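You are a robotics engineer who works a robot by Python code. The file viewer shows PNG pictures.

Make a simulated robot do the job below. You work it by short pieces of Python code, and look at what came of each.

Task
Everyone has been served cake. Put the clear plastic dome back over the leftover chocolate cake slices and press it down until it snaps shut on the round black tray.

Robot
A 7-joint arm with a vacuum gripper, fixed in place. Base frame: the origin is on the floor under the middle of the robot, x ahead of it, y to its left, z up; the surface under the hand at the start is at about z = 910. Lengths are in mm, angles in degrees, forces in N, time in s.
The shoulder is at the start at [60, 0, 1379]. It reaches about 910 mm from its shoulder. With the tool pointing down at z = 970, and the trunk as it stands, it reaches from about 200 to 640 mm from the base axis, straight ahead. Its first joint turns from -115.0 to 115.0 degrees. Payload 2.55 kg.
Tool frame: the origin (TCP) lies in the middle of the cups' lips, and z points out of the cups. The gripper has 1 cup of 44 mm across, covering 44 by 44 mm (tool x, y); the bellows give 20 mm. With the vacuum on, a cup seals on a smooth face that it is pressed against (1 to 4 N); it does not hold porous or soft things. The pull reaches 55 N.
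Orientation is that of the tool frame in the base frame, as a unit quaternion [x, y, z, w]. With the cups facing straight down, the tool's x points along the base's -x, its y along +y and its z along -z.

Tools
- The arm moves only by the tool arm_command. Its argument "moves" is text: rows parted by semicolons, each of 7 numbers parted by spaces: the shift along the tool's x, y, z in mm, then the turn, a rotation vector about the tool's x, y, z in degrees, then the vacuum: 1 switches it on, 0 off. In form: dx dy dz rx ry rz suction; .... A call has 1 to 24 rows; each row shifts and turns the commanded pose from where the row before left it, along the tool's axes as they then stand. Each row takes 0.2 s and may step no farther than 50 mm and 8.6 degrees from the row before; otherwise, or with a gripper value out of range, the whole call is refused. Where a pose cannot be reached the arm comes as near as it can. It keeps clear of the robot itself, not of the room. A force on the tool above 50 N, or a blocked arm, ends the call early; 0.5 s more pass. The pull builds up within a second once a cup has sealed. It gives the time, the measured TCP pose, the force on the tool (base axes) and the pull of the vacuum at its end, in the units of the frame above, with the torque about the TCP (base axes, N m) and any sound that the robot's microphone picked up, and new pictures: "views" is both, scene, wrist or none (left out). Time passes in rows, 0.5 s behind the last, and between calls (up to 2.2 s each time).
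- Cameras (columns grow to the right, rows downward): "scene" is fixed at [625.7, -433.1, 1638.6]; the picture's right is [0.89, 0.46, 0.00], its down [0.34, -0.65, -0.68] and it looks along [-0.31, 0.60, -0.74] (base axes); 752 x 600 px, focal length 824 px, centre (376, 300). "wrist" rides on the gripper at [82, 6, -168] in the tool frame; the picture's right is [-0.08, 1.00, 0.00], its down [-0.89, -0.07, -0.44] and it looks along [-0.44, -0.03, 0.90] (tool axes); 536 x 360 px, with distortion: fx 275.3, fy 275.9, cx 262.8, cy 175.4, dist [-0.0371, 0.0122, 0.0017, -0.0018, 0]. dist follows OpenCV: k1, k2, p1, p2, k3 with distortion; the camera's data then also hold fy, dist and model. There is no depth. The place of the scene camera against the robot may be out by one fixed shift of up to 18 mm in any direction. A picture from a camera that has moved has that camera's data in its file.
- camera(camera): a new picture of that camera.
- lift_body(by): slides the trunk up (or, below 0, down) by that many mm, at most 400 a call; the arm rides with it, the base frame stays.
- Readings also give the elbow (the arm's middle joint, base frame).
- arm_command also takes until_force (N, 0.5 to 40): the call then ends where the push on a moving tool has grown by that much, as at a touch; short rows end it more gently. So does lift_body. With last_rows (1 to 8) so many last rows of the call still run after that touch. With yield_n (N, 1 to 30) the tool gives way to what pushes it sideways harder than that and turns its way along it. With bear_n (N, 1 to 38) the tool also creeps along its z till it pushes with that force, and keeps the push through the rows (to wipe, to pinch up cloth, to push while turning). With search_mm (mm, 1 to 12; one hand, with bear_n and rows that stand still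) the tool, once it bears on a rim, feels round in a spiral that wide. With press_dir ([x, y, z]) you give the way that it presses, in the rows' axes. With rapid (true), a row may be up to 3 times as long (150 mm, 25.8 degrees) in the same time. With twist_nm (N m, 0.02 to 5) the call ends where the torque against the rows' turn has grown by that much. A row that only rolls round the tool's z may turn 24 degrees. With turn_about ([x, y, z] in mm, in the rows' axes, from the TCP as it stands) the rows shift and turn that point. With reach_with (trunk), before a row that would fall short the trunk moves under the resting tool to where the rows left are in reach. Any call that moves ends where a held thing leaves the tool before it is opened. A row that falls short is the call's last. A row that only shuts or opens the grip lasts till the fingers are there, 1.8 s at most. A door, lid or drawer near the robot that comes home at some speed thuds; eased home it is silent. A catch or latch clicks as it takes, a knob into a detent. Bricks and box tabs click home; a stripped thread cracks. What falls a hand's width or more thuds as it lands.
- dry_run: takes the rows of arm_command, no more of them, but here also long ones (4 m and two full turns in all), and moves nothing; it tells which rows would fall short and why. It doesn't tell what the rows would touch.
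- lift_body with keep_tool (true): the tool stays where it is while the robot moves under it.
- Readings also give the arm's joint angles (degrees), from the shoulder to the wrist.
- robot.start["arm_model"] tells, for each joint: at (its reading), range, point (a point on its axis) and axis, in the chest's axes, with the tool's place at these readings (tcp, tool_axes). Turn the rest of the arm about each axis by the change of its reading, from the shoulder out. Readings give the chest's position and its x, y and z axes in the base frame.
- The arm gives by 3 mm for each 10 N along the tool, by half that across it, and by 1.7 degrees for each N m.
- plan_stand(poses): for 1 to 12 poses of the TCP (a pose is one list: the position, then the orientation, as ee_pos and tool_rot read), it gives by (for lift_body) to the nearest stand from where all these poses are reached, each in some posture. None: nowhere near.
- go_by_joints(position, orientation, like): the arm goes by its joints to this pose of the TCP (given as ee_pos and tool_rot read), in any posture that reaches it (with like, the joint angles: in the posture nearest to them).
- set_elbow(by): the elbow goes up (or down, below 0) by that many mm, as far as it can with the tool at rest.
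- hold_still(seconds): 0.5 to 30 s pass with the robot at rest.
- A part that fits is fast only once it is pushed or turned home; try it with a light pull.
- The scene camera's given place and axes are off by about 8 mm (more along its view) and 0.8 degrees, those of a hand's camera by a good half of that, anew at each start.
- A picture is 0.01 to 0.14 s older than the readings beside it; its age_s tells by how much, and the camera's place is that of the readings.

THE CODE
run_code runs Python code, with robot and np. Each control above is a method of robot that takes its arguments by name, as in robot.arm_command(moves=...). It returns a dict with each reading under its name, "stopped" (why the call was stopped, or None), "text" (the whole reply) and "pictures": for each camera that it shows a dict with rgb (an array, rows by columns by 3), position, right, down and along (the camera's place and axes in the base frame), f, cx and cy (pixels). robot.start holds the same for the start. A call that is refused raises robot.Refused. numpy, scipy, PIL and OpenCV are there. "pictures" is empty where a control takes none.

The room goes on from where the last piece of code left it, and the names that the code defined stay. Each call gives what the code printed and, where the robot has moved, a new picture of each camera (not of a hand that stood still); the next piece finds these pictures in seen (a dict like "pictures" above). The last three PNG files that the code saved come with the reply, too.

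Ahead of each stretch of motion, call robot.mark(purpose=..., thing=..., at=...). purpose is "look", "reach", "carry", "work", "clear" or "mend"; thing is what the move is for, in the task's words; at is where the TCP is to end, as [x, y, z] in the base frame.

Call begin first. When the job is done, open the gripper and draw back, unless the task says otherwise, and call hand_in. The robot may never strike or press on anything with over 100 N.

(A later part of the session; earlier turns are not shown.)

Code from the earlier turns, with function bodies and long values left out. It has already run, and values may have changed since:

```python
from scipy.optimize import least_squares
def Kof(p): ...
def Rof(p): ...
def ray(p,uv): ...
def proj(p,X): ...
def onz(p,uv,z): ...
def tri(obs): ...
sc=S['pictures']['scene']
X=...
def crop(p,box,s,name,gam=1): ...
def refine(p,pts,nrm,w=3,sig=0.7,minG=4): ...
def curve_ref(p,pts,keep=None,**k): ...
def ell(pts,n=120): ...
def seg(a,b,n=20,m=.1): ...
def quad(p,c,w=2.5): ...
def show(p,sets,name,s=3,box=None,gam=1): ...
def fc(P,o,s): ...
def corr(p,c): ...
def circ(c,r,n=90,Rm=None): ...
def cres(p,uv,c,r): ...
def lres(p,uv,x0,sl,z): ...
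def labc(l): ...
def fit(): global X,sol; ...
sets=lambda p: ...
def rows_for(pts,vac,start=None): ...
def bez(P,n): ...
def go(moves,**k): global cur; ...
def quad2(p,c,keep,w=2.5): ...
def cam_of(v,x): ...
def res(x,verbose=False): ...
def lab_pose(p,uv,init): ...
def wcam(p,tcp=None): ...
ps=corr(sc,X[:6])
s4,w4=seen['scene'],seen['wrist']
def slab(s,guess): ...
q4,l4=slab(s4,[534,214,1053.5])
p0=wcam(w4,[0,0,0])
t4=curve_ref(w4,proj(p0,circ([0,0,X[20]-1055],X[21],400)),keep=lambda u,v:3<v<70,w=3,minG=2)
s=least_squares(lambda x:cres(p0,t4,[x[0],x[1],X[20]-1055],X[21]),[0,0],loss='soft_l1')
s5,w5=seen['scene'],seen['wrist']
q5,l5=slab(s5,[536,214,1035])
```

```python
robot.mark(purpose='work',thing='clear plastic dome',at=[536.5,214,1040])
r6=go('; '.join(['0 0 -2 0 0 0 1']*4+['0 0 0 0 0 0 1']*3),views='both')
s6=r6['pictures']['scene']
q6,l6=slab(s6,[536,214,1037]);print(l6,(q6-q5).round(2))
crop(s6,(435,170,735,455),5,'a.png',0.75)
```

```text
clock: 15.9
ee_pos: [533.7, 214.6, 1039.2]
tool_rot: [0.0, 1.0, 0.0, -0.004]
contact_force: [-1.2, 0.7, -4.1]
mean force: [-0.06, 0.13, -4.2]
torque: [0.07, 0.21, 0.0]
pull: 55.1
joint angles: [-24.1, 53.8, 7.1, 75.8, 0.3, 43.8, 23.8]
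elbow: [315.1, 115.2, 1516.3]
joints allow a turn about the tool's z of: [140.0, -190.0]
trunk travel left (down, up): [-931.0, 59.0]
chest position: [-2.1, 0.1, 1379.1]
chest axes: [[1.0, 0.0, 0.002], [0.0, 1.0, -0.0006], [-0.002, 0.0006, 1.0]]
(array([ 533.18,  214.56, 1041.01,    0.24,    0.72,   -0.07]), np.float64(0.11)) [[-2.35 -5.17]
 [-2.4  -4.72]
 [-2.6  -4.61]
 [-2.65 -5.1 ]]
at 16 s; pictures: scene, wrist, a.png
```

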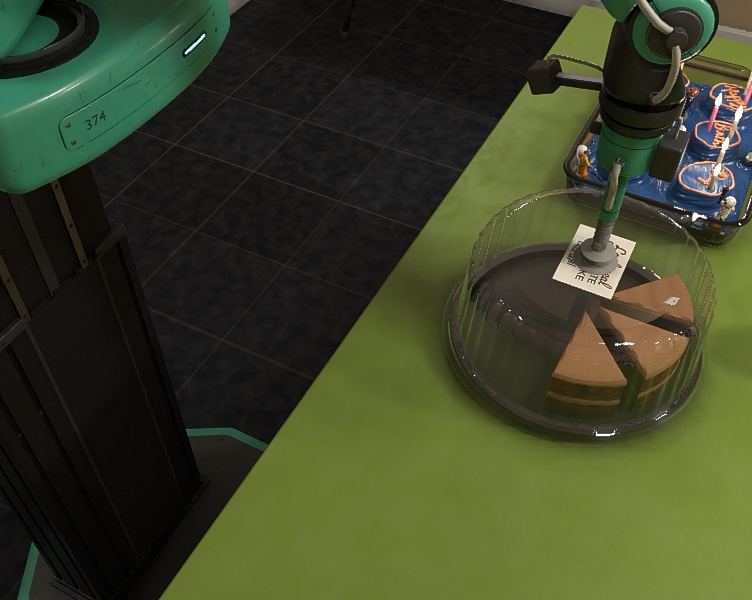

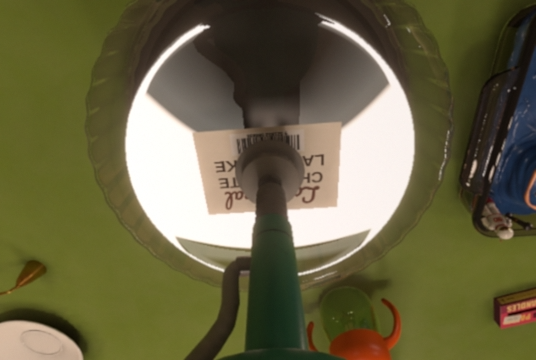

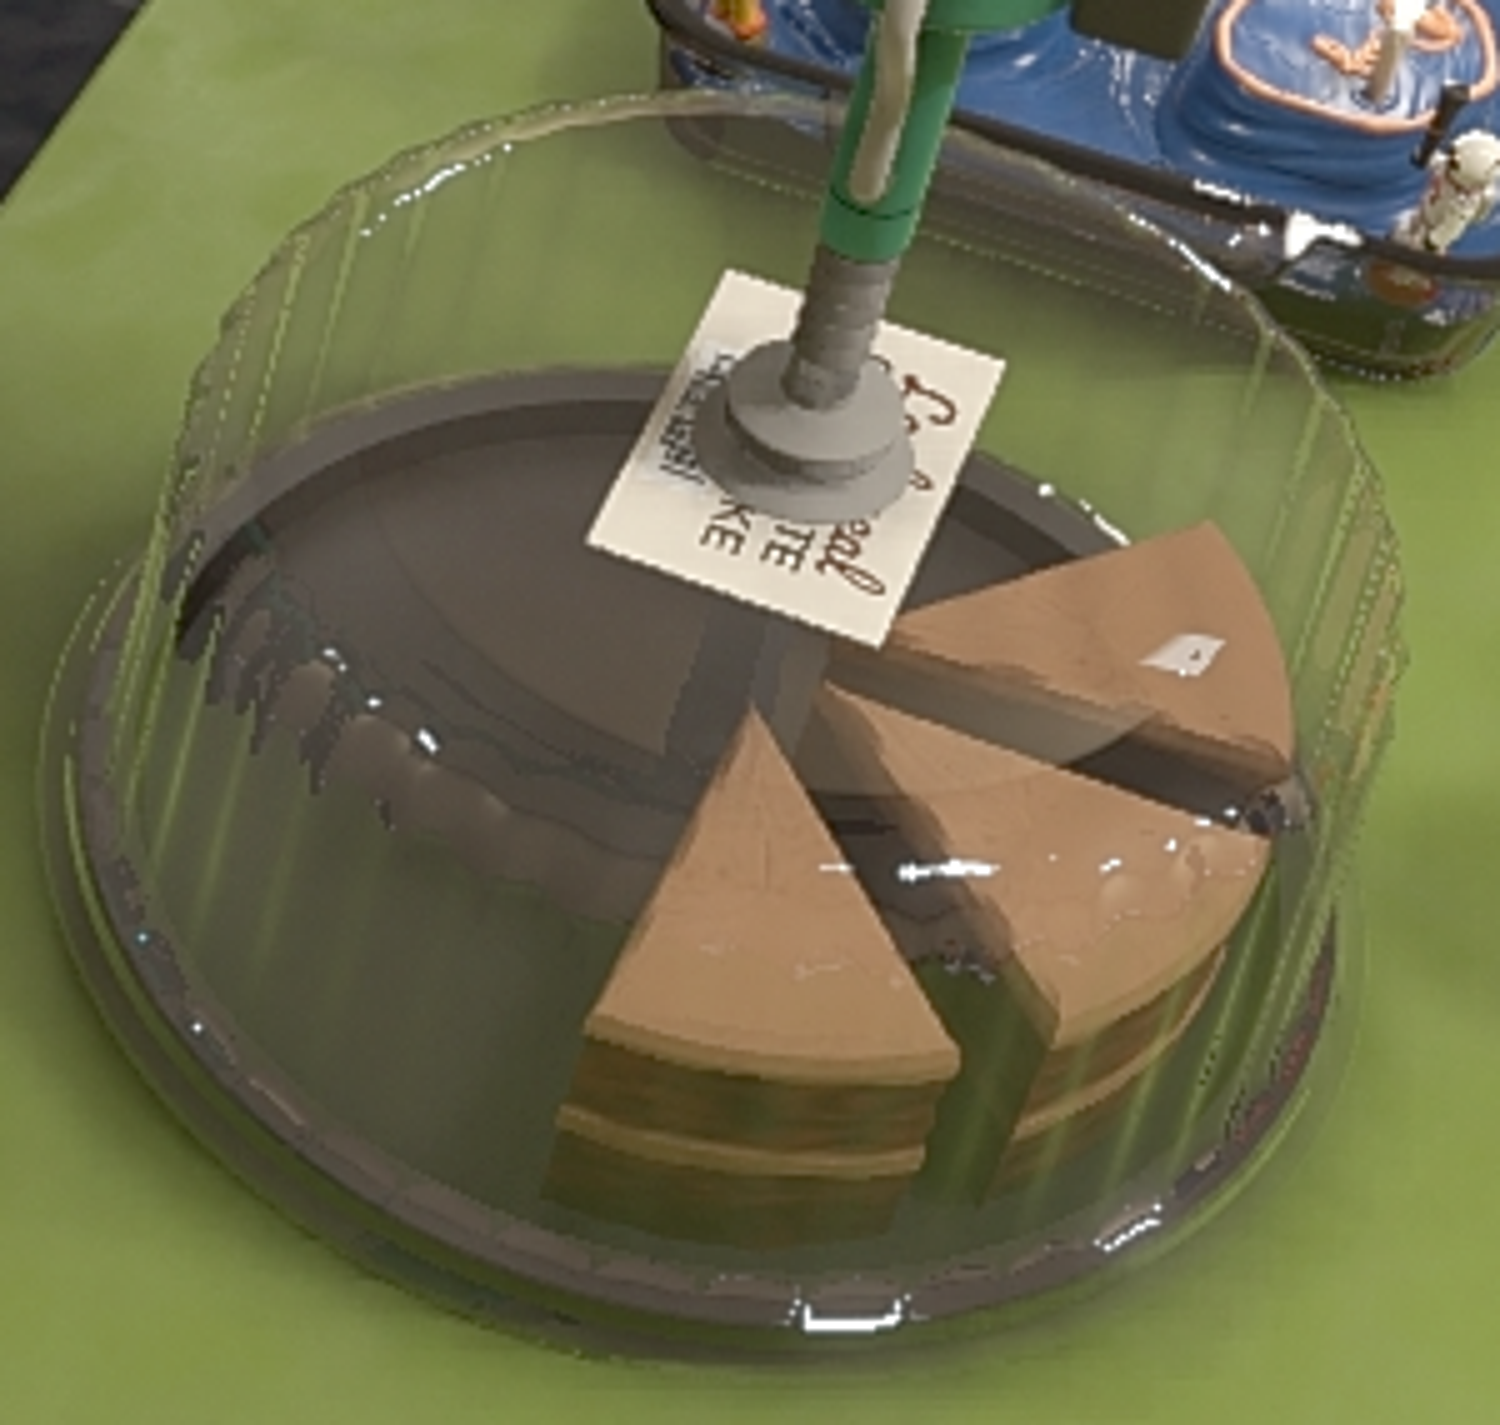

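```python
robot.mark(purpose='carry',thing='closed dome and round black tray',at=[535,214,1033])
r7=go('; '.join(['0 0 2 0 0 0 1']*4))
if r7['contact_force'][2]>-1.5:
    robot.mark(purpose='clear',thing='clear plastic dome',at=[520,205,1135])
    r8=go('0 0 0 0 0 0 0')
    if r8['pull']<3:
        st=np.array(r8['ee_pos'])
        r9=go(rows_for(bez([st,st+[0,0,70],[520,205,1135]],6),0),views='both')
        s9=r9['pictures']['scene'];crop(s9,(435,170,735,455),5,'a.png',0.75)
        print(slab(s9,[535,214,1035.5])[1])
```

```text
clock: 16.9
ee_pos: [534.8, 212.6, 1033.7]
tool_rot: [0.0, 1.0, -0.001, 0.001]
contact_force: [0.7, -0.5, -2.4]
torque: [0.03, 0.04, -0.05]
pull: 55.0
joint angles: [-24.1, 54.1, 7.4, 75.8, -0.1, 42.7, 24.2]
elbow: [318.0, 113.7, 1514.5]
joints allow a turn about the tool's z of: [140.0, -190.0]
trunk travel left (down, up): [-931.0, 59.0]
chest position: [-2.7, 1.7, 1380.0]
chest axes: [[1.0, 0.0, 0.0025], [0.0, 1.0, -0.0005], [-0.0025, 0.0005, 1.0]]
at 17 s; pictures: scene, wrist
```

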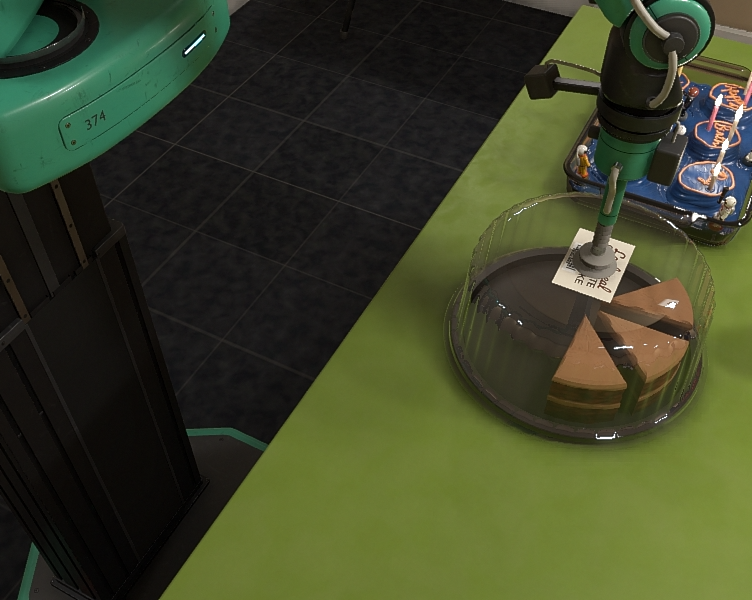

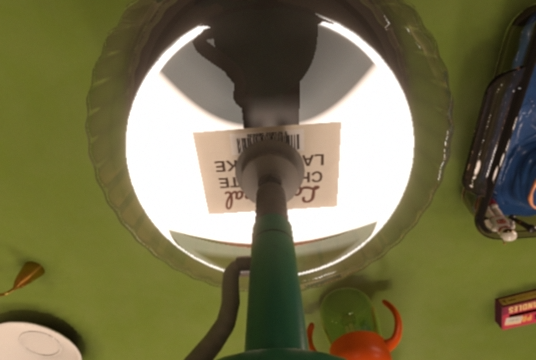

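```python
q7,l7=slab(seen['scene'],[534,214,1035.5]);print(l7, onz(ps,q7,1035.6).mean(0))
if abs(l7[0][2]-1035.6)<1.5 and np.abs(l7[0][3:5]).max()<.5:
    robot.mark(purpose='clear',thing='clear plastic dome',at=[520,205,1135])
    r8=go('0 0 0 0 0 0 0')
    if r8['pull']<3:
        st=np.array(r8['ee_pos'])
        r9=go(rows_for(bez([st,st+[0,0,70],[520,205,1135]],6),0),views='both')
        s9=r9['pictures']['scene'];crop(s9,(435,170,735,455),5,'a.png',0.75)
        print(slab(s9,[534,214,1035.5])[1])
```

```text
(array([ 533.47,  214.19, 1036.03,    0.23,    0.33,    0.02]), np.float64(0.07)) [ 533.40163179  214.65408995 1035.6       ]
clock: 18.4
ee_pos: [534.0, 215.5, 1034.0]
tool_rot: [0.0, 1.0, -0.001, 0.001]
contact_force: [0.9, -0.7, 1.1]
mean force: [-0.14, -0.1, 0.84]
torque: [-0.01, -0.01, 0.03]
pull: 0.1
joint angles: [-24.3, 52.9, 7.9, 77.3, -0.1, 41.9, 24.4]
elbow: [315.4, 112.7, 1520.6]
joints allow a turn about the tool's z of: [140.0, -190.0]
trunk travel left (down, up): [-931.0, 59.0]
chest position: [0.9, 2.3, 1379.2]
chest axes: [[1.0, 0.0, -0.0012], [0.0, 1.0, -0.002], [0.0012, 0.002, 1.0]]
clock: 20.0
ee_pos: [521.0, 204.2, 1133.8]
tool_rot: [0.0, 1.0, -0.001, 0.002]
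contact_force: [0.9, -0.6, -0.1]
torque: [0.02, 0.0, -0.01]
pull: 0.1
joint angles: [-23.8, 39.3, 6.2, 84.7, -0.1, 49.6, 23.9]
elbow: [278.5, 97.0, 1585.8]
joints allow a turn about the tool's z of: [140.0, -190.0]
trunk travel left (down, up): [-931.0, 59.0]
chest position: [0.6, 2.2, 1379.1]
chest axes: [[1.0, 0.0, -0.0011], [0.0, 1.0, -0.0019], [0.0011, 0.0019, 1.0]]
(array([ 533.78,  213.15, 1036.42,    0.09,   -0.06,   -0.02]), np.float64(0.04))
at 20 s; pictures: scene, wrist, a.png
```

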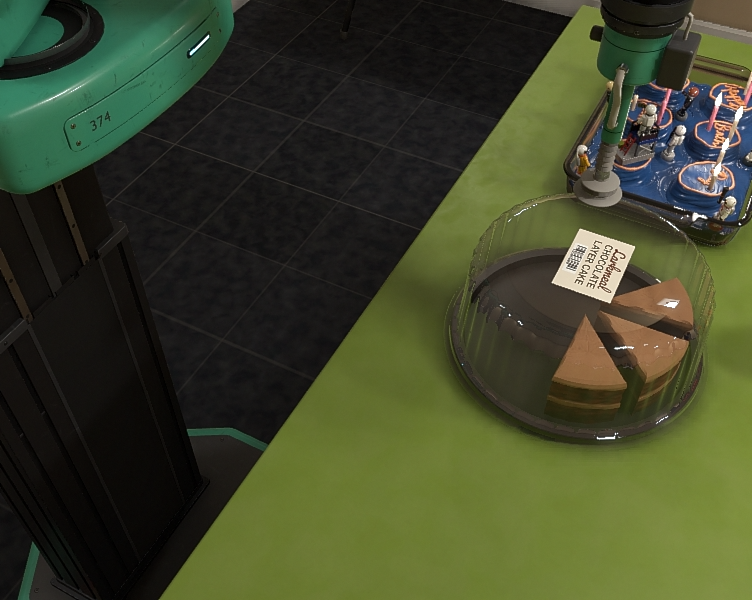

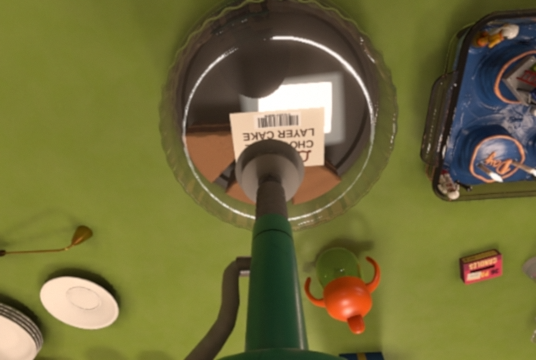

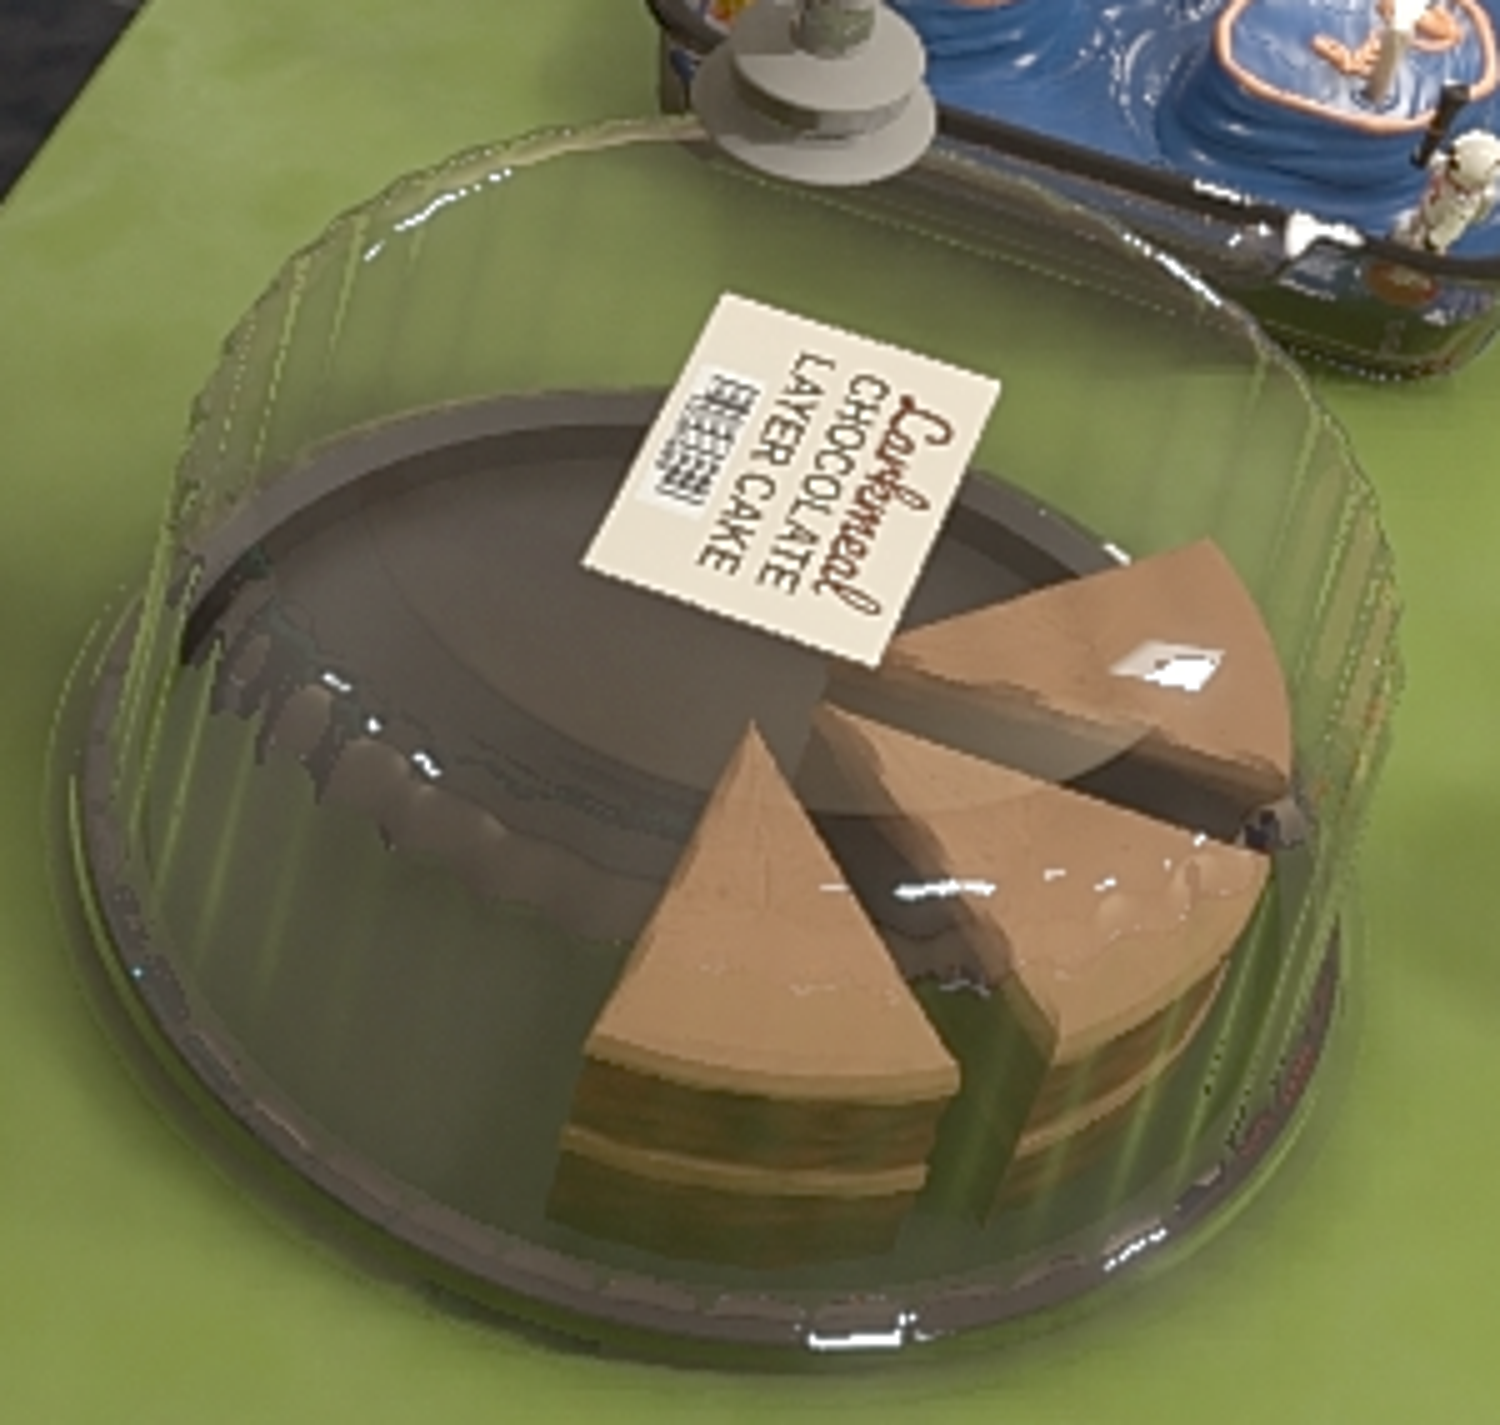

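Request:
hand_in()

```text
Handed in.
```

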